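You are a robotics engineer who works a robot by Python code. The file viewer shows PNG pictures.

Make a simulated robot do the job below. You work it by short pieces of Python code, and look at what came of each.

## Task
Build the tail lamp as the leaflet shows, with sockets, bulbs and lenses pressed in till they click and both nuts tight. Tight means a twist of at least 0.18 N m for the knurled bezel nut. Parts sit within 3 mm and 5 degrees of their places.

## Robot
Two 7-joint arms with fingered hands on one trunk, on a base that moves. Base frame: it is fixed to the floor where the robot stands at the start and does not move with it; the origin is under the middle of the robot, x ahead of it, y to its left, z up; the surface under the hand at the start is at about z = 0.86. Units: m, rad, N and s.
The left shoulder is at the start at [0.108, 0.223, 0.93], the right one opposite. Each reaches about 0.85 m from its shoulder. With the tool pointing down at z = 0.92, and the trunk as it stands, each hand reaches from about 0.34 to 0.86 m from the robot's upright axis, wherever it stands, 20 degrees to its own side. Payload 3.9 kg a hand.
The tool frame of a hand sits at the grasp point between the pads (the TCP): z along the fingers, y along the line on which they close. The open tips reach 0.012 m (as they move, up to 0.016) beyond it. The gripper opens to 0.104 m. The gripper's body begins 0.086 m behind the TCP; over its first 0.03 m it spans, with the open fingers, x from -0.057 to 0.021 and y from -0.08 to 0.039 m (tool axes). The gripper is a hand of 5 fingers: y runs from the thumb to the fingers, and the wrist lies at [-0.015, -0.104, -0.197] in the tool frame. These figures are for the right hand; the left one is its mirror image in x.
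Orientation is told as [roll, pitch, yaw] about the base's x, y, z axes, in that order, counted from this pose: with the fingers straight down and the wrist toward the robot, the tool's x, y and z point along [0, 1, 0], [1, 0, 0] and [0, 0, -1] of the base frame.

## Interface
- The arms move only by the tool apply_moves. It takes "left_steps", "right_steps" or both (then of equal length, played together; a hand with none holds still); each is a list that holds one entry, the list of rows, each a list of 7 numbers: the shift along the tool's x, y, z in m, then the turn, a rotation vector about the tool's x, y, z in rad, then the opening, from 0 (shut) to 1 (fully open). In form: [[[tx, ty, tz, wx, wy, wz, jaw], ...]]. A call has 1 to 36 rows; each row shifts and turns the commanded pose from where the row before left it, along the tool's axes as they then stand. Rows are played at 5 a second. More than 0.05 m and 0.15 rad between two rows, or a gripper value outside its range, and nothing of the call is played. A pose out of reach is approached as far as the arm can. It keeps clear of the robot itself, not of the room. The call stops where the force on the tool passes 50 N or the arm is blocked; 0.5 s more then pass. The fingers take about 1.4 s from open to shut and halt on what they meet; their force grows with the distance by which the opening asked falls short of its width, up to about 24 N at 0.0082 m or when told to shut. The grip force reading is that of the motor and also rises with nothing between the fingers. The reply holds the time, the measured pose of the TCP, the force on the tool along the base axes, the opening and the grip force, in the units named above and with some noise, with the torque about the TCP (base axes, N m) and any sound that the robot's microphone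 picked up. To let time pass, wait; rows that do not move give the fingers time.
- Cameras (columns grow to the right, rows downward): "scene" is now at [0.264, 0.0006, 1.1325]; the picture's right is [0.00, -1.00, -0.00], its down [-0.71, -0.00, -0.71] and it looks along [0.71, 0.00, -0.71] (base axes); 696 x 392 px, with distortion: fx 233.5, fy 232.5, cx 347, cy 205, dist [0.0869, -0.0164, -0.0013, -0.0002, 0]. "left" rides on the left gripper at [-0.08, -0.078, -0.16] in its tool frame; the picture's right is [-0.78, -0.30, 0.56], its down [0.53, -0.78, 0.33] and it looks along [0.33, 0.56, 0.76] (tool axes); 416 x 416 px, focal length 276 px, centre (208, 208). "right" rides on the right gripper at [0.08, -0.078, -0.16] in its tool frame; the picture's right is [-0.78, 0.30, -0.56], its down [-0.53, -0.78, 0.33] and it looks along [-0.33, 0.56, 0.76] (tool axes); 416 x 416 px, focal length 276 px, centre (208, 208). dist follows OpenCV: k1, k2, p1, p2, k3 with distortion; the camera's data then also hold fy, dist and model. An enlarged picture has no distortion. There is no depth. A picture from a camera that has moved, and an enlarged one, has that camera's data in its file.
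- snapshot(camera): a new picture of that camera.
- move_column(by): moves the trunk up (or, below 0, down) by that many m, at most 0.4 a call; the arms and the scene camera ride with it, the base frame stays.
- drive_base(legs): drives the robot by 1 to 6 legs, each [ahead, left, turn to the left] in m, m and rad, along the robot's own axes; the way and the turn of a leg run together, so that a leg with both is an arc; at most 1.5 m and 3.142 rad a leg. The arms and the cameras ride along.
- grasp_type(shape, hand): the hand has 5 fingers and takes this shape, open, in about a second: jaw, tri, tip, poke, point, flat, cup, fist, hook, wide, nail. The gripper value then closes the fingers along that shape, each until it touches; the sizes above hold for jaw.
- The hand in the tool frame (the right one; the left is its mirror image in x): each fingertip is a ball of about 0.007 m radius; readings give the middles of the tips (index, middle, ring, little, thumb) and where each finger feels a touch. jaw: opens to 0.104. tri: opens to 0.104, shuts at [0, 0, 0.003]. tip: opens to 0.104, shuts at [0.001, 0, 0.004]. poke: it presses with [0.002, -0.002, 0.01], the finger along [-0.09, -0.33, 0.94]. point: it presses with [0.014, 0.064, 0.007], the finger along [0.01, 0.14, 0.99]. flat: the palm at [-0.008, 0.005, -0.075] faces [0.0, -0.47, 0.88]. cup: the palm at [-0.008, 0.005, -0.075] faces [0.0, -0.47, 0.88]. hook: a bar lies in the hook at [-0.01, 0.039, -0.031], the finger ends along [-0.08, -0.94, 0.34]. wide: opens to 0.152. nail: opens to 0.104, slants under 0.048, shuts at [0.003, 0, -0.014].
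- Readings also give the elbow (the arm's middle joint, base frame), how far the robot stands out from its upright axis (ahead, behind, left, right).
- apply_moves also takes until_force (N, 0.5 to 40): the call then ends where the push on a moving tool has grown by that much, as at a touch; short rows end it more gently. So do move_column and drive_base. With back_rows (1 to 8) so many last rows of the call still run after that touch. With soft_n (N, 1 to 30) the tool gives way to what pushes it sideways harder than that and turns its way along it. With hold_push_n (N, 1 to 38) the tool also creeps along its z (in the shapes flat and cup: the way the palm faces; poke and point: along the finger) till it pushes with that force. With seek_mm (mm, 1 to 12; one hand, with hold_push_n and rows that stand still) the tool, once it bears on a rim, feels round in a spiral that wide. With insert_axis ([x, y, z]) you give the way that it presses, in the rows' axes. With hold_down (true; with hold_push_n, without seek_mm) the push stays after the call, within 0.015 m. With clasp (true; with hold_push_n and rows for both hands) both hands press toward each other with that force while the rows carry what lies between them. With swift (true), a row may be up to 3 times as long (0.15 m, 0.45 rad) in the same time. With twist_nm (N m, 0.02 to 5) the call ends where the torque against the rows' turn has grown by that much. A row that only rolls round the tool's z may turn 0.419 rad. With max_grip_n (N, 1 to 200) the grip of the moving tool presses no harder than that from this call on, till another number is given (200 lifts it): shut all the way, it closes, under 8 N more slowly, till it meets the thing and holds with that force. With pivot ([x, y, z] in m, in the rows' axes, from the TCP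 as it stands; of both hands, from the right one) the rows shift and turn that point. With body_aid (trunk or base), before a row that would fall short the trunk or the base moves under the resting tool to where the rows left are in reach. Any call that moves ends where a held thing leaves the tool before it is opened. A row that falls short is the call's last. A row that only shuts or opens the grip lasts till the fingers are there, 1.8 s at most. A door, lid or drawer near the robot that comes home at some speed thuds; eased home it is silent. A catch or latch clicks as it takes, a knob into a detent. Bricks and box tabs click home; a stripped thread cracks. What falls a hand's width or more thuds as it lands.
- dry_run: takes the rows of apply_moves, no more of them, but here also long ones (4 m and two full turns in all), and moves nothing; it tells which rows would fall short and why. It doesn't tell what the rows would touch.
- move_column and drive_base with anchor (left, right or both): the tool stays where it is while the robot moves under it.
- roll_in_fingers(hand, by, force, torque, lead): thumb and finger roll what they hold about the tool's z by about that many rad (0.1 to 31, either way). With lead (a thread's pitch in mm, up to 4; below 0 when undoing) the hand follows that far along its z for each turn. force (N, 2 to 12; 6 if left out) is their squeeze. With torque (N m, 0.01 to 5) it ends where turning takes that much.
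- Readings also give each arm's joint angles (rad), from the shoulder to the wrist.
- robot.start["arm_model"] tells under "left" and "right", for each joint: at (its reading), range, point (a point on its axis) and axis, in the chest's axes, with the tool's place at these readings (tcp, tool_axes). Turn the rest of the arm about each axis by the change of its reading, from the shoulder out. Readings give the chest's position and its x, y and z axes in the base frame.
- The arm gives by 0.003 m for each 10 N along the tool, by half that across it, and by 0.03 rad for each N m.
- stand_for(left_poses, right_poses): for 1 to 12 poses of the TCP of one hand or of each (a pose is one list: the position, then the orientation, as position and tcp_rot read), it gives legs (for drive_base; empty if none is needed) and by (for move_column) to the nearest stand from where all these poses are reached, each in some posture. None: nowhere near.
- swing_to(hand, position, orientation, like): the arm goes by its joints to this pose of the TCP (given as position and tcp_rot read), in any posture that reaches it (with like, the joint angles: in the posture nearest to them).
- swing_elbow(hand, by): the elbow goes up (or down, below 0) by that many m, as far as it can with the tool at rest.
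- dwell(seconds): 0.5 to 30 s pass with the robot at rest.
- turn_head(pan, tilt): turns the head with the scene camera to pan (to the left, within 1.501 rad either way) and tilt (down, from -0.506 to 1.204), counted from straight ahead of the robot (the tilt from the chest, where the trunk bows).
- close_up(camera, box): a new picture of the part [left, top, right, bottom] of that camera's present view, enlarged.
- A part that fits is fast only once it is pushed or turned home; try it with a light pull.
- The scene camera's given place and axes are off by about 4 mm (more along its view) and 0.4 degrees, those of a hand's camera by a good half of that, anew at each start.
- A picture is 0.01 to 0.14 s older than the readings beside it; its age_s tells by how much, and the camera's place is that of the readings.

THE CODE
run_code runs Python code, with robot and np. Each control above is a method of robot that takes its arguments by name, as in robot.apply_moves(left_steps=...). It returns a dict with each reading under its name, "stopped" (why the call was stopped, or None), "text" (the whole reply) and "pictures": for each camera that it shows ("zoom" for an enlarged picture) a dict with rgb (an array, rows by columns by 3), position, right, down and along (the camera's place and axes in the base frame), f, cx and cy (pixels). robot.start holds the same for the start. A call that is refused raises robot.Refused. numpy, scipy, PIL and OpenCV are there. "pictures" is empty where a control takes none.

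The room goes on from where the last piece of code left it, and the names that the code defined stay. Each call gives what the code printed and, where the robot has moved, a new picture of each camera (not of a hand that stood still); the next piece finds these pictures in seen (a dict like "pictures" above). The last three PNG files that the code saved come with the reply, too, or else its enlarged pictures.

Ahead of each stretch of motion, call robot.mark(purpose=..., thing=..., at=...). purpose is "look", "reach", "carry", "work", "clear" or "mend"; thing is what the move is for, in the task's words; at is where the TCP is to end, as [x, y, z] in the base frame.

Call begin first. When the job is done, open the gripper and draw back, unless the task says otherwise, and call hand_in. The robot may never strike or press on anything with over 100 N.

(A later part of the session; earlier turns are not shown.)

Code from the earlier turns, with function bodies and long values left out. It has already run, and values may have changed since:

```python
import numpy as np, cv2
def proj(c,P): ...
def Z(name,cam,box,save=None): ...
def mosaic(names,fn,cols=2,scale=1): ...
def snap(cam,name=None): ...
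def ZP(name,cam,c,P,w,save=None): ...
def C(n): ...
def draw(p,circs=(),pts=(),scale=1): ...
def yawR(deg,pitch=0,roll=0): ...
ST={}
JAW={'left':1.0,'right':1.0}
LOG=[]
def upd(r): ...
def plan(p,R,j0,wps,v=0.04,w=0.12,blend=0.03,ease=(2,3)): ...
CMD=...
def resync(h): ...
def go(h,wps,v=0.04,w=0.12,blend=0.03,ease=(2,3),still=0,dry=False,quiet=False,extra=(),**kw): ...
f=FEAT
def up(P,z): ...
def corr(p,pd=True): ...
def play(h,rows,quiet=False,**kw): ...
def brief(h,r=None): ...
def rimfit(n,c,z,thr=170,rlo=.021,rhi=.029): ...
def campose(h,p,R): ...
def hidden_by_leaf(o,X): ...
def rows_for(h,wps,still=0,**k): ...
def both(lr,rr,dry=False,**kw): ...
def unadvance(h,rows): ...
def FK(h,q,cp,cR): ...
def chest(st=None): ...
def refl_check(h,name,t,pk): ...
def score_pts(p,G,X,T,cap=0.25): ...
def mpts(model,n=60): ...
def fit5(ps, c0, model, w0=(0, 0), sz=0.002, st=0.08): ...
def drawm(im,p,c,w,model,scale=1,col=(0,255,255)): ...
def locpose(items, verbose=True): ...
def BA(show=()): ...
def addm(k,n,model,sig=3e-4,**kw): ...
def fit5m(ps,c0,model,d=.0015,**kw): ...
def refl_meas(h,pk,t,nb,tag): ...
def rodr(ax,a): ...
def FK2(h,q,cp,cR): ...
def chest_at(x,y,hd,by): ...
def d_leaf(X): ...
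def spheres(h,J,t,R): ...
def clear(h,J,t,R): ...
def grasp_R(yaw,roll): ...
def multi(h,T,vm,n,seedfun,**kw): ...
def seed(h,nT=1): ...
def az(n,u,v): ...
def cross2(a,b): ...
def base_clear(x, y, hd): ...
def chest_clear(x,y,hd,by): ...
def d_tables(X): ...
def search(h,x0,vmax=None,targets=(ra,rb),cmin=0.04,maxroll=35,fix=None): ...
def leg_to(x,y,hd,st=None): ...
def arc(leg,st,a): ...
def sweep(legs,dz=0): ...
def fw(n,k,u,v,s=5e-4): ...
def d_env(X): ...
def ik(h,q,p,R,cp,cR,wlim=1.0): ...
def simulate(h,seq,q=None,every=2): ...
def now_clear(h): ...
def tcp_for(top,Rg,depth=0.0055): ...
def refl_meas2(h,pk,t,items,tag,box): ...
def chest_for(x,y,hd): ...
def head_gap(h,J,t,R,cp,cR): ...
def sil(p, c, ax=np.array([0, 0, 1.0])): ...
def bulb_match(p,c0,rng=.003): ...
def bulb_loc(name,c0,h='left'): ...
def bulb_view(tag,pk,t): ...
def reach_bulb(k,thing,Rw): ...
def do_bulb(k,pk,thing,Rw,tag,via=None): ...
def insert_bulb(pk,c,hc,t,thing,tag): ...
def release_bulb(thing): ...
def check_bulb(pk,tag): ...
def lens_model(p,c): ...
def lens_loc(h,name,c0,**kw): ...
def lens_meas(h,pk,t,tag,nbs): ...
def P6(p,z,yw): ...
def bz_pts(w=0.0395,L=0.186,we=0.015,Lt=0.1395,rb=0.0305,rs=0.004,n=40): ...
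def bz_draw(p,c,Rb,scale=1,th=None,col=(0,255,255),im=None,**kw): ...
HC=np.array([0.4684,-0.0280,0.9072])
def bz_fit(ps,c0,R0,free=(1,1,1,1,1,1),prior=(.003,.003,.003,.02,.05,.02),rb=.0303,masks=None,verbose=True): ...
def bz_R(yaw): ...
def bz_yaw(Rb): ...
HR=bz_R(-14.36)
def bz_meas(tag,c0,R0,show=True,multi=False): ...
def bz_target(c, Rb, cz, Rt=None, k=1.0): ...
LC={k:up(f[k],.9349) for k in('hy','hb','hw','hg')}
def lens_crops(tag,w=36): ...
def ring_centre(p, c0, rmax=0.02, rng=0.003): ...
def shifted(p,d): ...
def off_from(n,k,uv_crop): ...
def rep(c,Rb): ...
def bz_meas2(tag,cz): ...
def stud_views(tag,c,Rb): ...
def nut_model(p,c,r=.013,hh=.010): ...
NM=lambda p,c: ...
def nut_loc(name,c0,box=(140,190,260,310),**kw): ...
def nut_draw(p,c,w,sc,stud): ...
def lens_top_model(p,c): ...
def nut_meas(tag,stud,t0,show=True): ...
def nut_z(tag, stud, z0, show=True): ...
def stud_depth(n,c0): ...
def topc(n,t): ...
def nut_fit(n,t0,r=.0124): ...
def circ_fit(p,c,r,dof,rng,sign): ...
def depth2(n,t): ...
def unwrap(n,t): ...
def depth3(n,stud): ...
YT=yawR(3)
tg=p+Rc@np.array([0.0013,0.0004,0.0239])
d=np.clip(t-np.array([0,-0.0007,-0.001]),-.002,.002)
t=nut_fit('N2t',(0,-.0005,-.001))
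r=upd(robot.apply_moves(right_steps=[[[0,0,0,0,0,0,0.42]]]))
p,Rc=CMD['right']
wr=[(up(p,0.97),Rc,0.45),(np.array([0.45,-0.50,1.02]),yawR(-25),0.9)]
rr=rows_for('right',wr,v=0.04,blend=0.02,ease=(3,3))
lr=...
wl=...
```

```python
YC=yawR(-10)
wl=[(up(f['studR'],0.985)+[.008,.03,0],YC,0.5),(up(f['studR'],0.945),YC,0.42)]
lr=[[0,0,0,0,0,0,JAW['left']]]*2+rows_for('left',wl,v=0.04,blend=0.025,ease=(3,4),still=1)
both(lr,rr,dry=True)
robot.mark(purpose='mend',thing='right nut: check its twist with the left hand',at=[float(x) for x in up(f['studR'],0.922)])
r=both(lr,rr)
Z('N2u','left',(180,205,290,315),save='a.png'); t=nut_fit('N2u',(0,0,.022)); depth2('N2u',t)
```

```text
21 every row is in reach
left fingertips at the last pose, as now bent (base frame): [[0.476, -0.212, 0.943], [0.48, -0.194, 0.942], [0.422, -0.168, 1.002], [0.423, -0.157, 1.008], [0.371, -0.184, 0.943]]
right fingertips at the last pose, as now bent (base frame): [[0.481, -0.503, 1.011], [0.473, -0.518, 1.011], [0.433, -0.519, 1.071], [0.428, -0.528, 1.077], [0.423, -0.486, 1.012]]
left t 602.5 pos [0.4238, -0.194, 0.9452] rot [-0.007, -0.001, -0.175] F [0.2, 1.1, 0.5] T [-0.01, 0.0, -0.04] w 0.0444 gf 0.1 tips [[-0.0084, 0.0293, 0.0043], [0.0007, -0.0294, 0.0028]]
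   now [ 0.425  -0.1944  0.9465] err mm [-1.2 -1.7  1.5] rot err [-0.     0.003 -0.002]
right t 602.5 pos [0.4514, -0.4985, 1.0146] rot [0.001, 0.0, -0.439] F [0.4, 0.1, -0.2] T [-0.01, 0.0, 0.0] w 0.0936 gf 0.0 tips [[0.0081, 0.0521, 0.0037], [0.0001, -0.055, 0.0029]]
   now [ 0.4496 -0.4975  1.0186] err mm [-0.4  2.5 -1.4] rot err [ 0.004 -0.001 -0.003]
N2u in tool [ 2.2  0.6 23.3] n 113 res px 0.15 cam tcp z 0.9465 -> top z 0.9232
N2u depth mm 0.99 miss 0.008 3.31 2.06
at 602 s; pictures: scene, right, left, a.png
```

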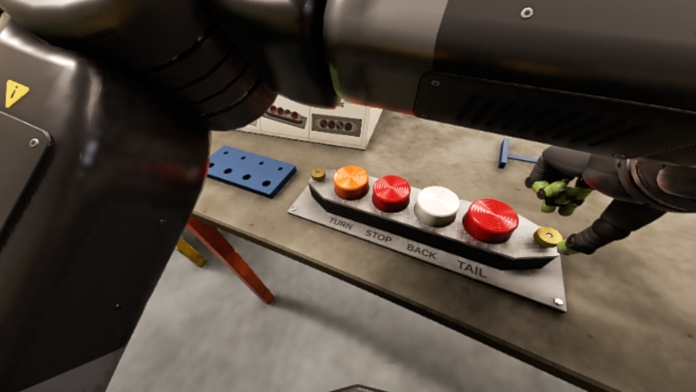

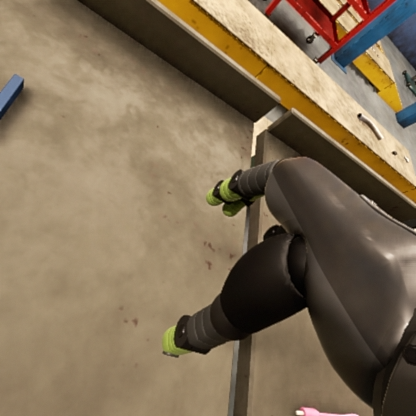

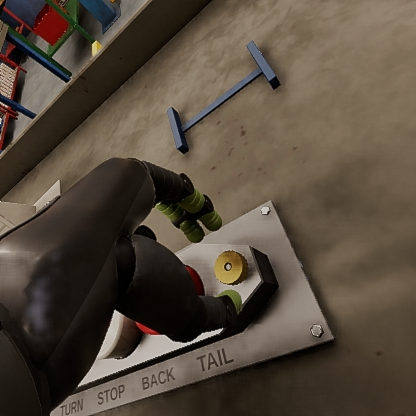

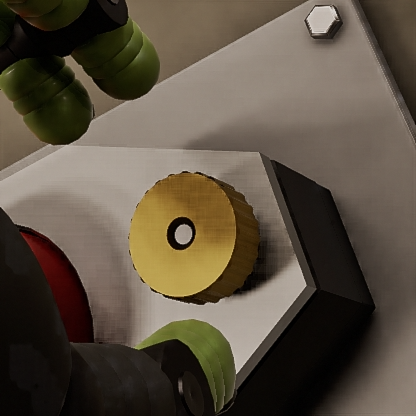

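```python
p,Rc=CMD['left']; tg=p+Rc@np.array([0.0019,0.0013,0.0243])
r=go('left',[(tg+[0,0,0.012],Rc,0.38),(tg,Rc,0.34)],v=0.006,ease=(1,2),still=1,until_force=4)
Z('N2v','left',(166,195,276,305)); t=nut_fit('N2v',(0,-.0005,-.001))
d=np.clip(t-np.array([0.0003,-0.0007,-0.001]),-.002,.002)
robot.mark(purpose='work',thing='tighten the right nut',at=[float(x) for x in up(f['studR'],0.922)])
r=play('left',[[*d,0,0,0,0.3],[0,0,0,0,0,0,0],[0,0,0,0,0,0,0],[0,0,0,0,0,0,0]],max_grip_n=10); print(r['left_fingertips'])
Z('N2w','left',(166,195,276,305),save='a.png'); t=nut_fit('N2w',(0,-.0005,-.001)); depth2('N2w',t)
```

```text
left t 604.3 pos [0.4263, -0.1937, 0.9219] rot [-0.007, -0.001, -0.173] F [0.1, 0.3, -0.2] T [-0.01, 0.02, 0.02] w 0.036 gf 0.0 tips [[-0.0071, 0.0235, 0.0044], [0.0004, -0.0259, 0.0033]]
   now [ 0.4264 -0.1917  0.924 ] err mm [-1.5 -0.7  3.3] rot err [0.    0.004 0.002]
N2v in tool [ 0.5 -0.7 -0.1] n 114 res px 0.2 cam tcp z 0.924 -> top z 0.9241
left t 606.5 pos [0.4264, -0.1925, 0.9203] rot [-0.007, -0.001, -0.175] F [-0.6, -0.5, 1.1] T [0.04, -0.02, -0.04] w 0.0193 gf 7.1 tips [[-0.0092, 0.0152, 0.0041], [-0.0005, -0.0197, 0.0031]]
   | left_mean force: [0.95, -0.78, 0.35]
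   | left_touch: [[-0.0055, 0.0114, 0.0038], [0.0056, 0.0103, 0.0027], -, -, [-0.0011, -0.0126, 0.0031]]
   now [ 0.4256 -0.1931  0.9209] err mm [-2.3 -2.2  1.1] rot err [-0.003  0.004  0.002]
[[-0.0092, 0.0152, 0.0041], [0.0094, 0.0133, 0.0029], [0.0246, -0.0073, -0.0611], [0.0361, -0.0073, -0.0676], [-0.0005, -0.0197, 0.0031]]
N2w in tool [ 0.3 -0.9 -1.8] n 109 res px 0.21 cam tcp z 0.9209 -> top z 0.9227
N2w depth mm 0.91 miss 0.009 3.35 2.02
at 606 s; pictures: scene, left, a.png
```

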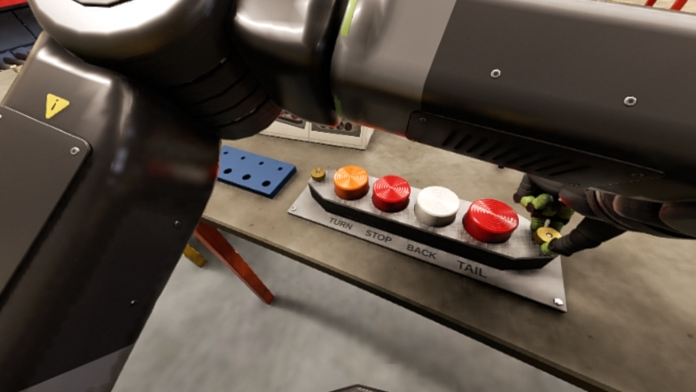

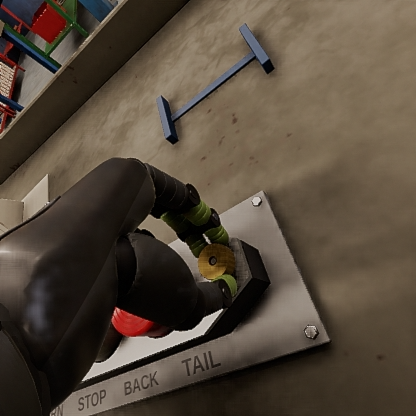

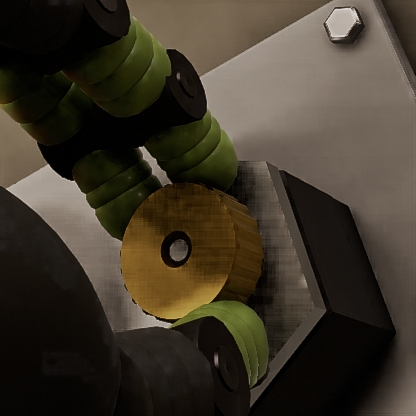

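```python
r=upd(robot.apply_moves(left_steps=[[[0,0,0,0,0,0,0]]*2+[[0,0,0,0,0,0.04,0]]*10],twist_nm=0.25,pivot=[0.0003,-0.0009,0],max_grip_n=17)); brief('left',r); print(r['left_fingertips'])
Z('N2x','left',(166,195,276,305)); t=nut_fit('N2x',(0,-.0005,-.0015)); depth2('N2x',t); mosaic(['N2w','N2x'],'a.png',2,1.6)
```

```text
left t 610.3 pos [0.4267, -0.1921, 0.9205] rot [-0.001, 0.001, -0.494] F [-0.5, 0.9, 0.8] T [0.01, -0.01, 0.26] w 0.0164 gf 16.4 tips [[-0.0102, 0.014, 0.0043], [-0.0042, -0.0179, 0.0025]]
   | left_touch: [[-0.009, 0.01, 0.0045], [0.006, 0.0097, 0.0041], -, -, [-0.0016, -0.0127, 0.0027]]
   | stopped in row 11 (left hand): the torque grew by the amount asked; the commanded pose is now the measured one
[[-0.0102, 0.014, 0.0043], [0.0092, 0.012, 0.0034], [0.0245, -0.0043, -0.0651], [0.0377, -0.0052, -0.0712], [-0.0042, -0.0179, 0.0025]]
N2x in tool [-0.6 -0.8 -1.6] n 104 res px 0.21 cam tcp z 0.9206 -> top z 0.9222
N2x depth mm 0.86 miss 0.004 3.33 2.05
at 610 s; pictures: scene, left, a.png
```

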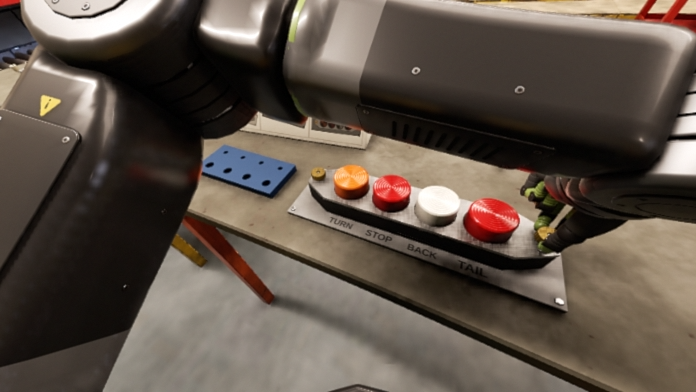

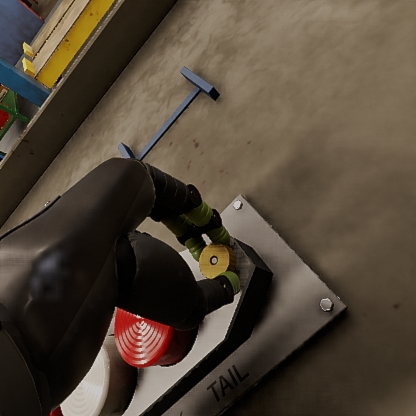

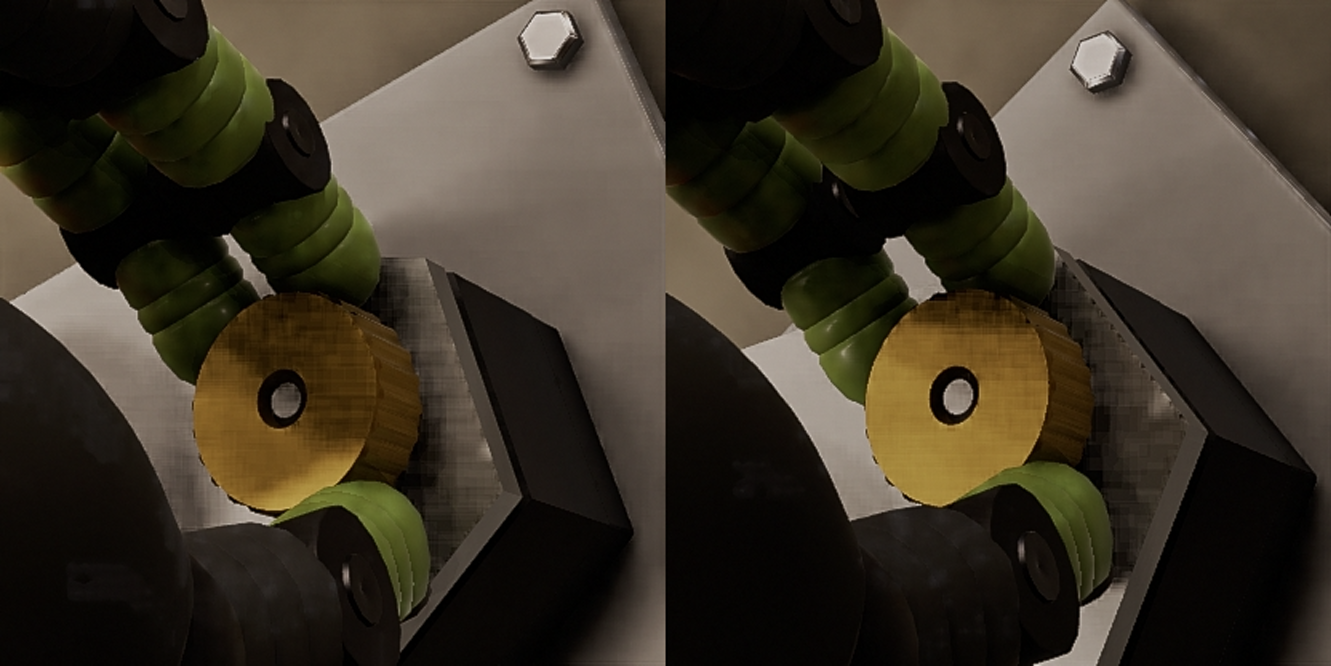

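```python
robot.mark(purpose='clear',thing='right nut',at=[0.46,0.30,1.03])
r=upd(robot.apply_moves(left_steps=[[[0,0,0,0,0,0,0.38]]])); brief('left',r); JAW['left']=0.38
resync('left'); p,Rc=CMD['left']
wl=[(up(p,0.99),Rc,0.42),(np.array([0.46,0.30,1.03]),yawR(-10),1.0)]
go('left',wl,v=0.04,blend=0.035,ease=(3,4),dry=True)
r=go('left',wl,v=0.04,blend=0.035,ease=(3,4)); print(r.get('heard'))
ps0=corr(snap('scene')); ZP('Fin1','scene',ps0,up(HC,.91)+0.11*HR[:,0],140); ZP('Fin2','scene',ps0,up(HC,.91)-0.11*HR[:,0],190)
S=[C(k) for k in('Fin1','Fin2')]; c1,Rb1=up(HC,.9075),HR
for k in range(2): c1,Rb1=bz_fit(S,c1,Rb1,prior=(.01,.01,.01,.2,.2,.05))
rep(c1,Rb1)
ims=[]
for p_ in S:
    im=draw(p_,pts=proj(p_,np.array(list(LC.values())+[up(f['studL'],.923),up(f['studR'],.923)])),scale=1.15); ims.append(im)
mosaic(ims,'a.png',2)
Z('leaf','scene',[205,0,385,150],save='b.png')
```

```text
left t 612.0 pos [0.4267, -0.1922, 0.9206] rot [0.0, 0.001, -0.502] F [-0.3, 0.1, -0.1] T [0.01, -0.03, 0.03] w 0.038 gf 0.1 tips [[-0.0096, 0.0259, 0.004], [0.0005, -0.0279, 0.0031]]
   | left_mean force: [0.06, 0.5, 0.3]
18 rows: every row is in reach
left fingertips at the last pose, as now bent (base frame): [[0.481, 0.289, 1.023], [0.486, 0.306, 1.023], [0.456, 0.328, 1.084], [0.456, 0.339, 1.09], [0.43, 0.307, 1.024]]
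left t 616.2 pos [0.4568, 0.3022, 1.0277] rot [-0.007, 0.001, -0.172] F [-0.1, -0.7, 0.1] T [-0.02, -0.01, 0.01] w 0.1037 gf 0.0 tips [[-0.0093, 0.0577, 0.0023], [0.0003, -0.0595, 0.0015]]
   now [0.4563 0.3011 1.0285] err mm [-3.7  1.1 -1.5] rot err [-0.004  0.005  0.001]
None
n [83, 92] med res mm 0.13 x [-0.4  0.3  1.1] [ 0.56  0.06 -0.21]
n [83, 92] med res mm 0.14 x [-0.  0.  0.] [ 0. -0. -0.]
   off along,across(ahead) mm -0.4 -0.3 z 0.9086 yaw err -0.21 tilt [-0.06  0.56]
at 616 s; pictures: scene, left, a.png, b.png
```

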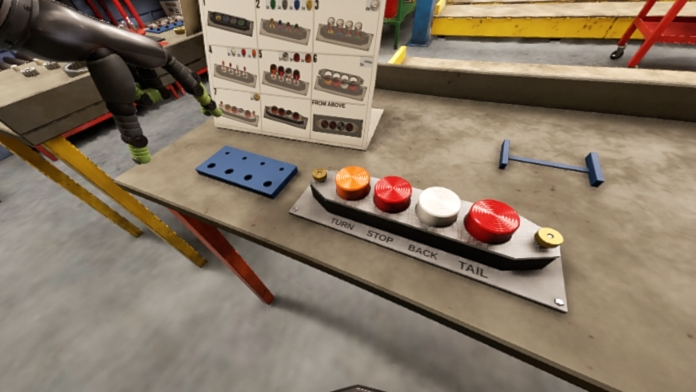

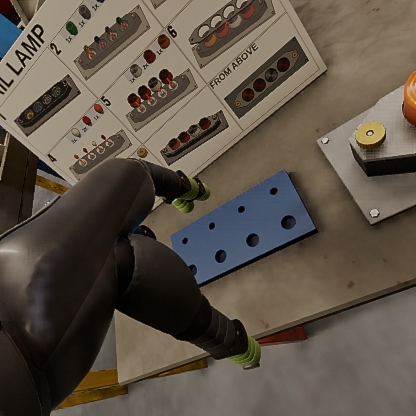

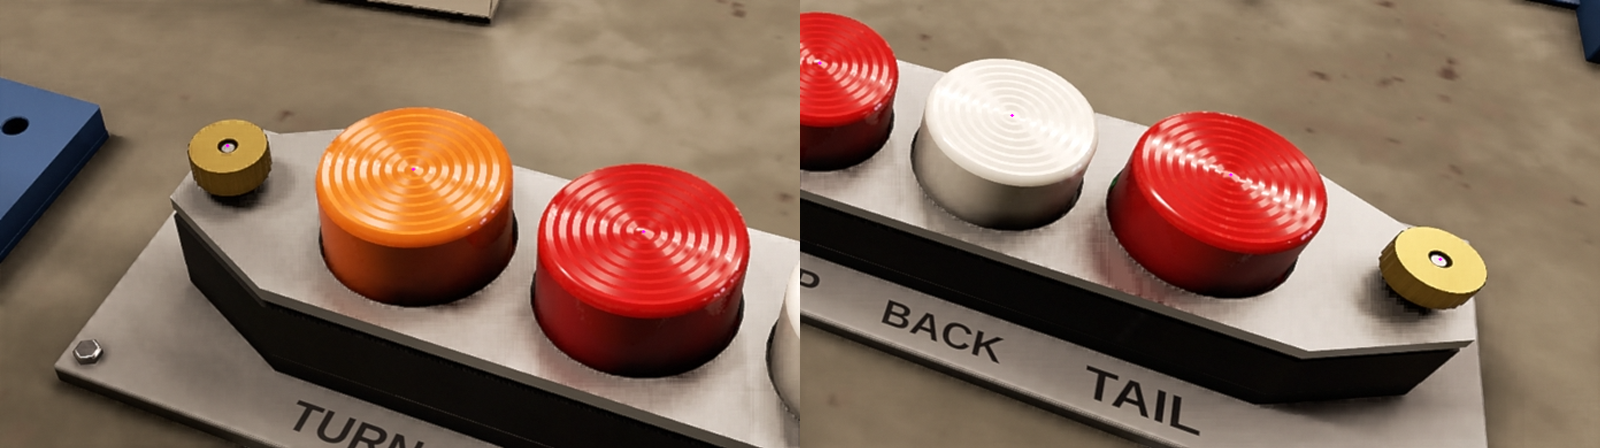

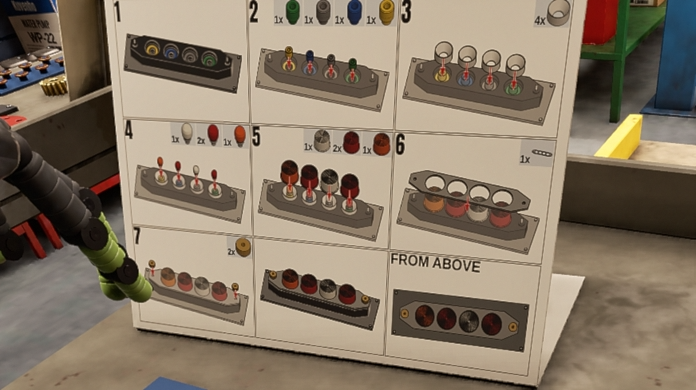

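```python
print([(l.get('time'),l['heard']) for l in LOG if l.get('heard')])
print(ST['left_grip_width'],ST['right_grip_width'],ST['left_position'],ST['right_position'])
```

```text
[(31.6, 'snap'), (47.9, 'snap'), (64.0, 'snap'), (83.0, 'snap'), (184.6, 'snap'), (197.3, 'snap'), (211.6, 'snap'), (225.6, 'snap'), (237.7, 'snap'), (250.1, 'snap'), (265.9, 'snap'), (266.9, 'pop'), (268.0, 'snap'), (285.4, 'snap')]
0.1037 0.0936 [0.4568, 0.3022, 1.0277] [0.45, -0.4964, 1.0162]
at 616 s; pictures: none, as the robot has not moved
```

Request:
hand_in()

```text
Handed in.
```

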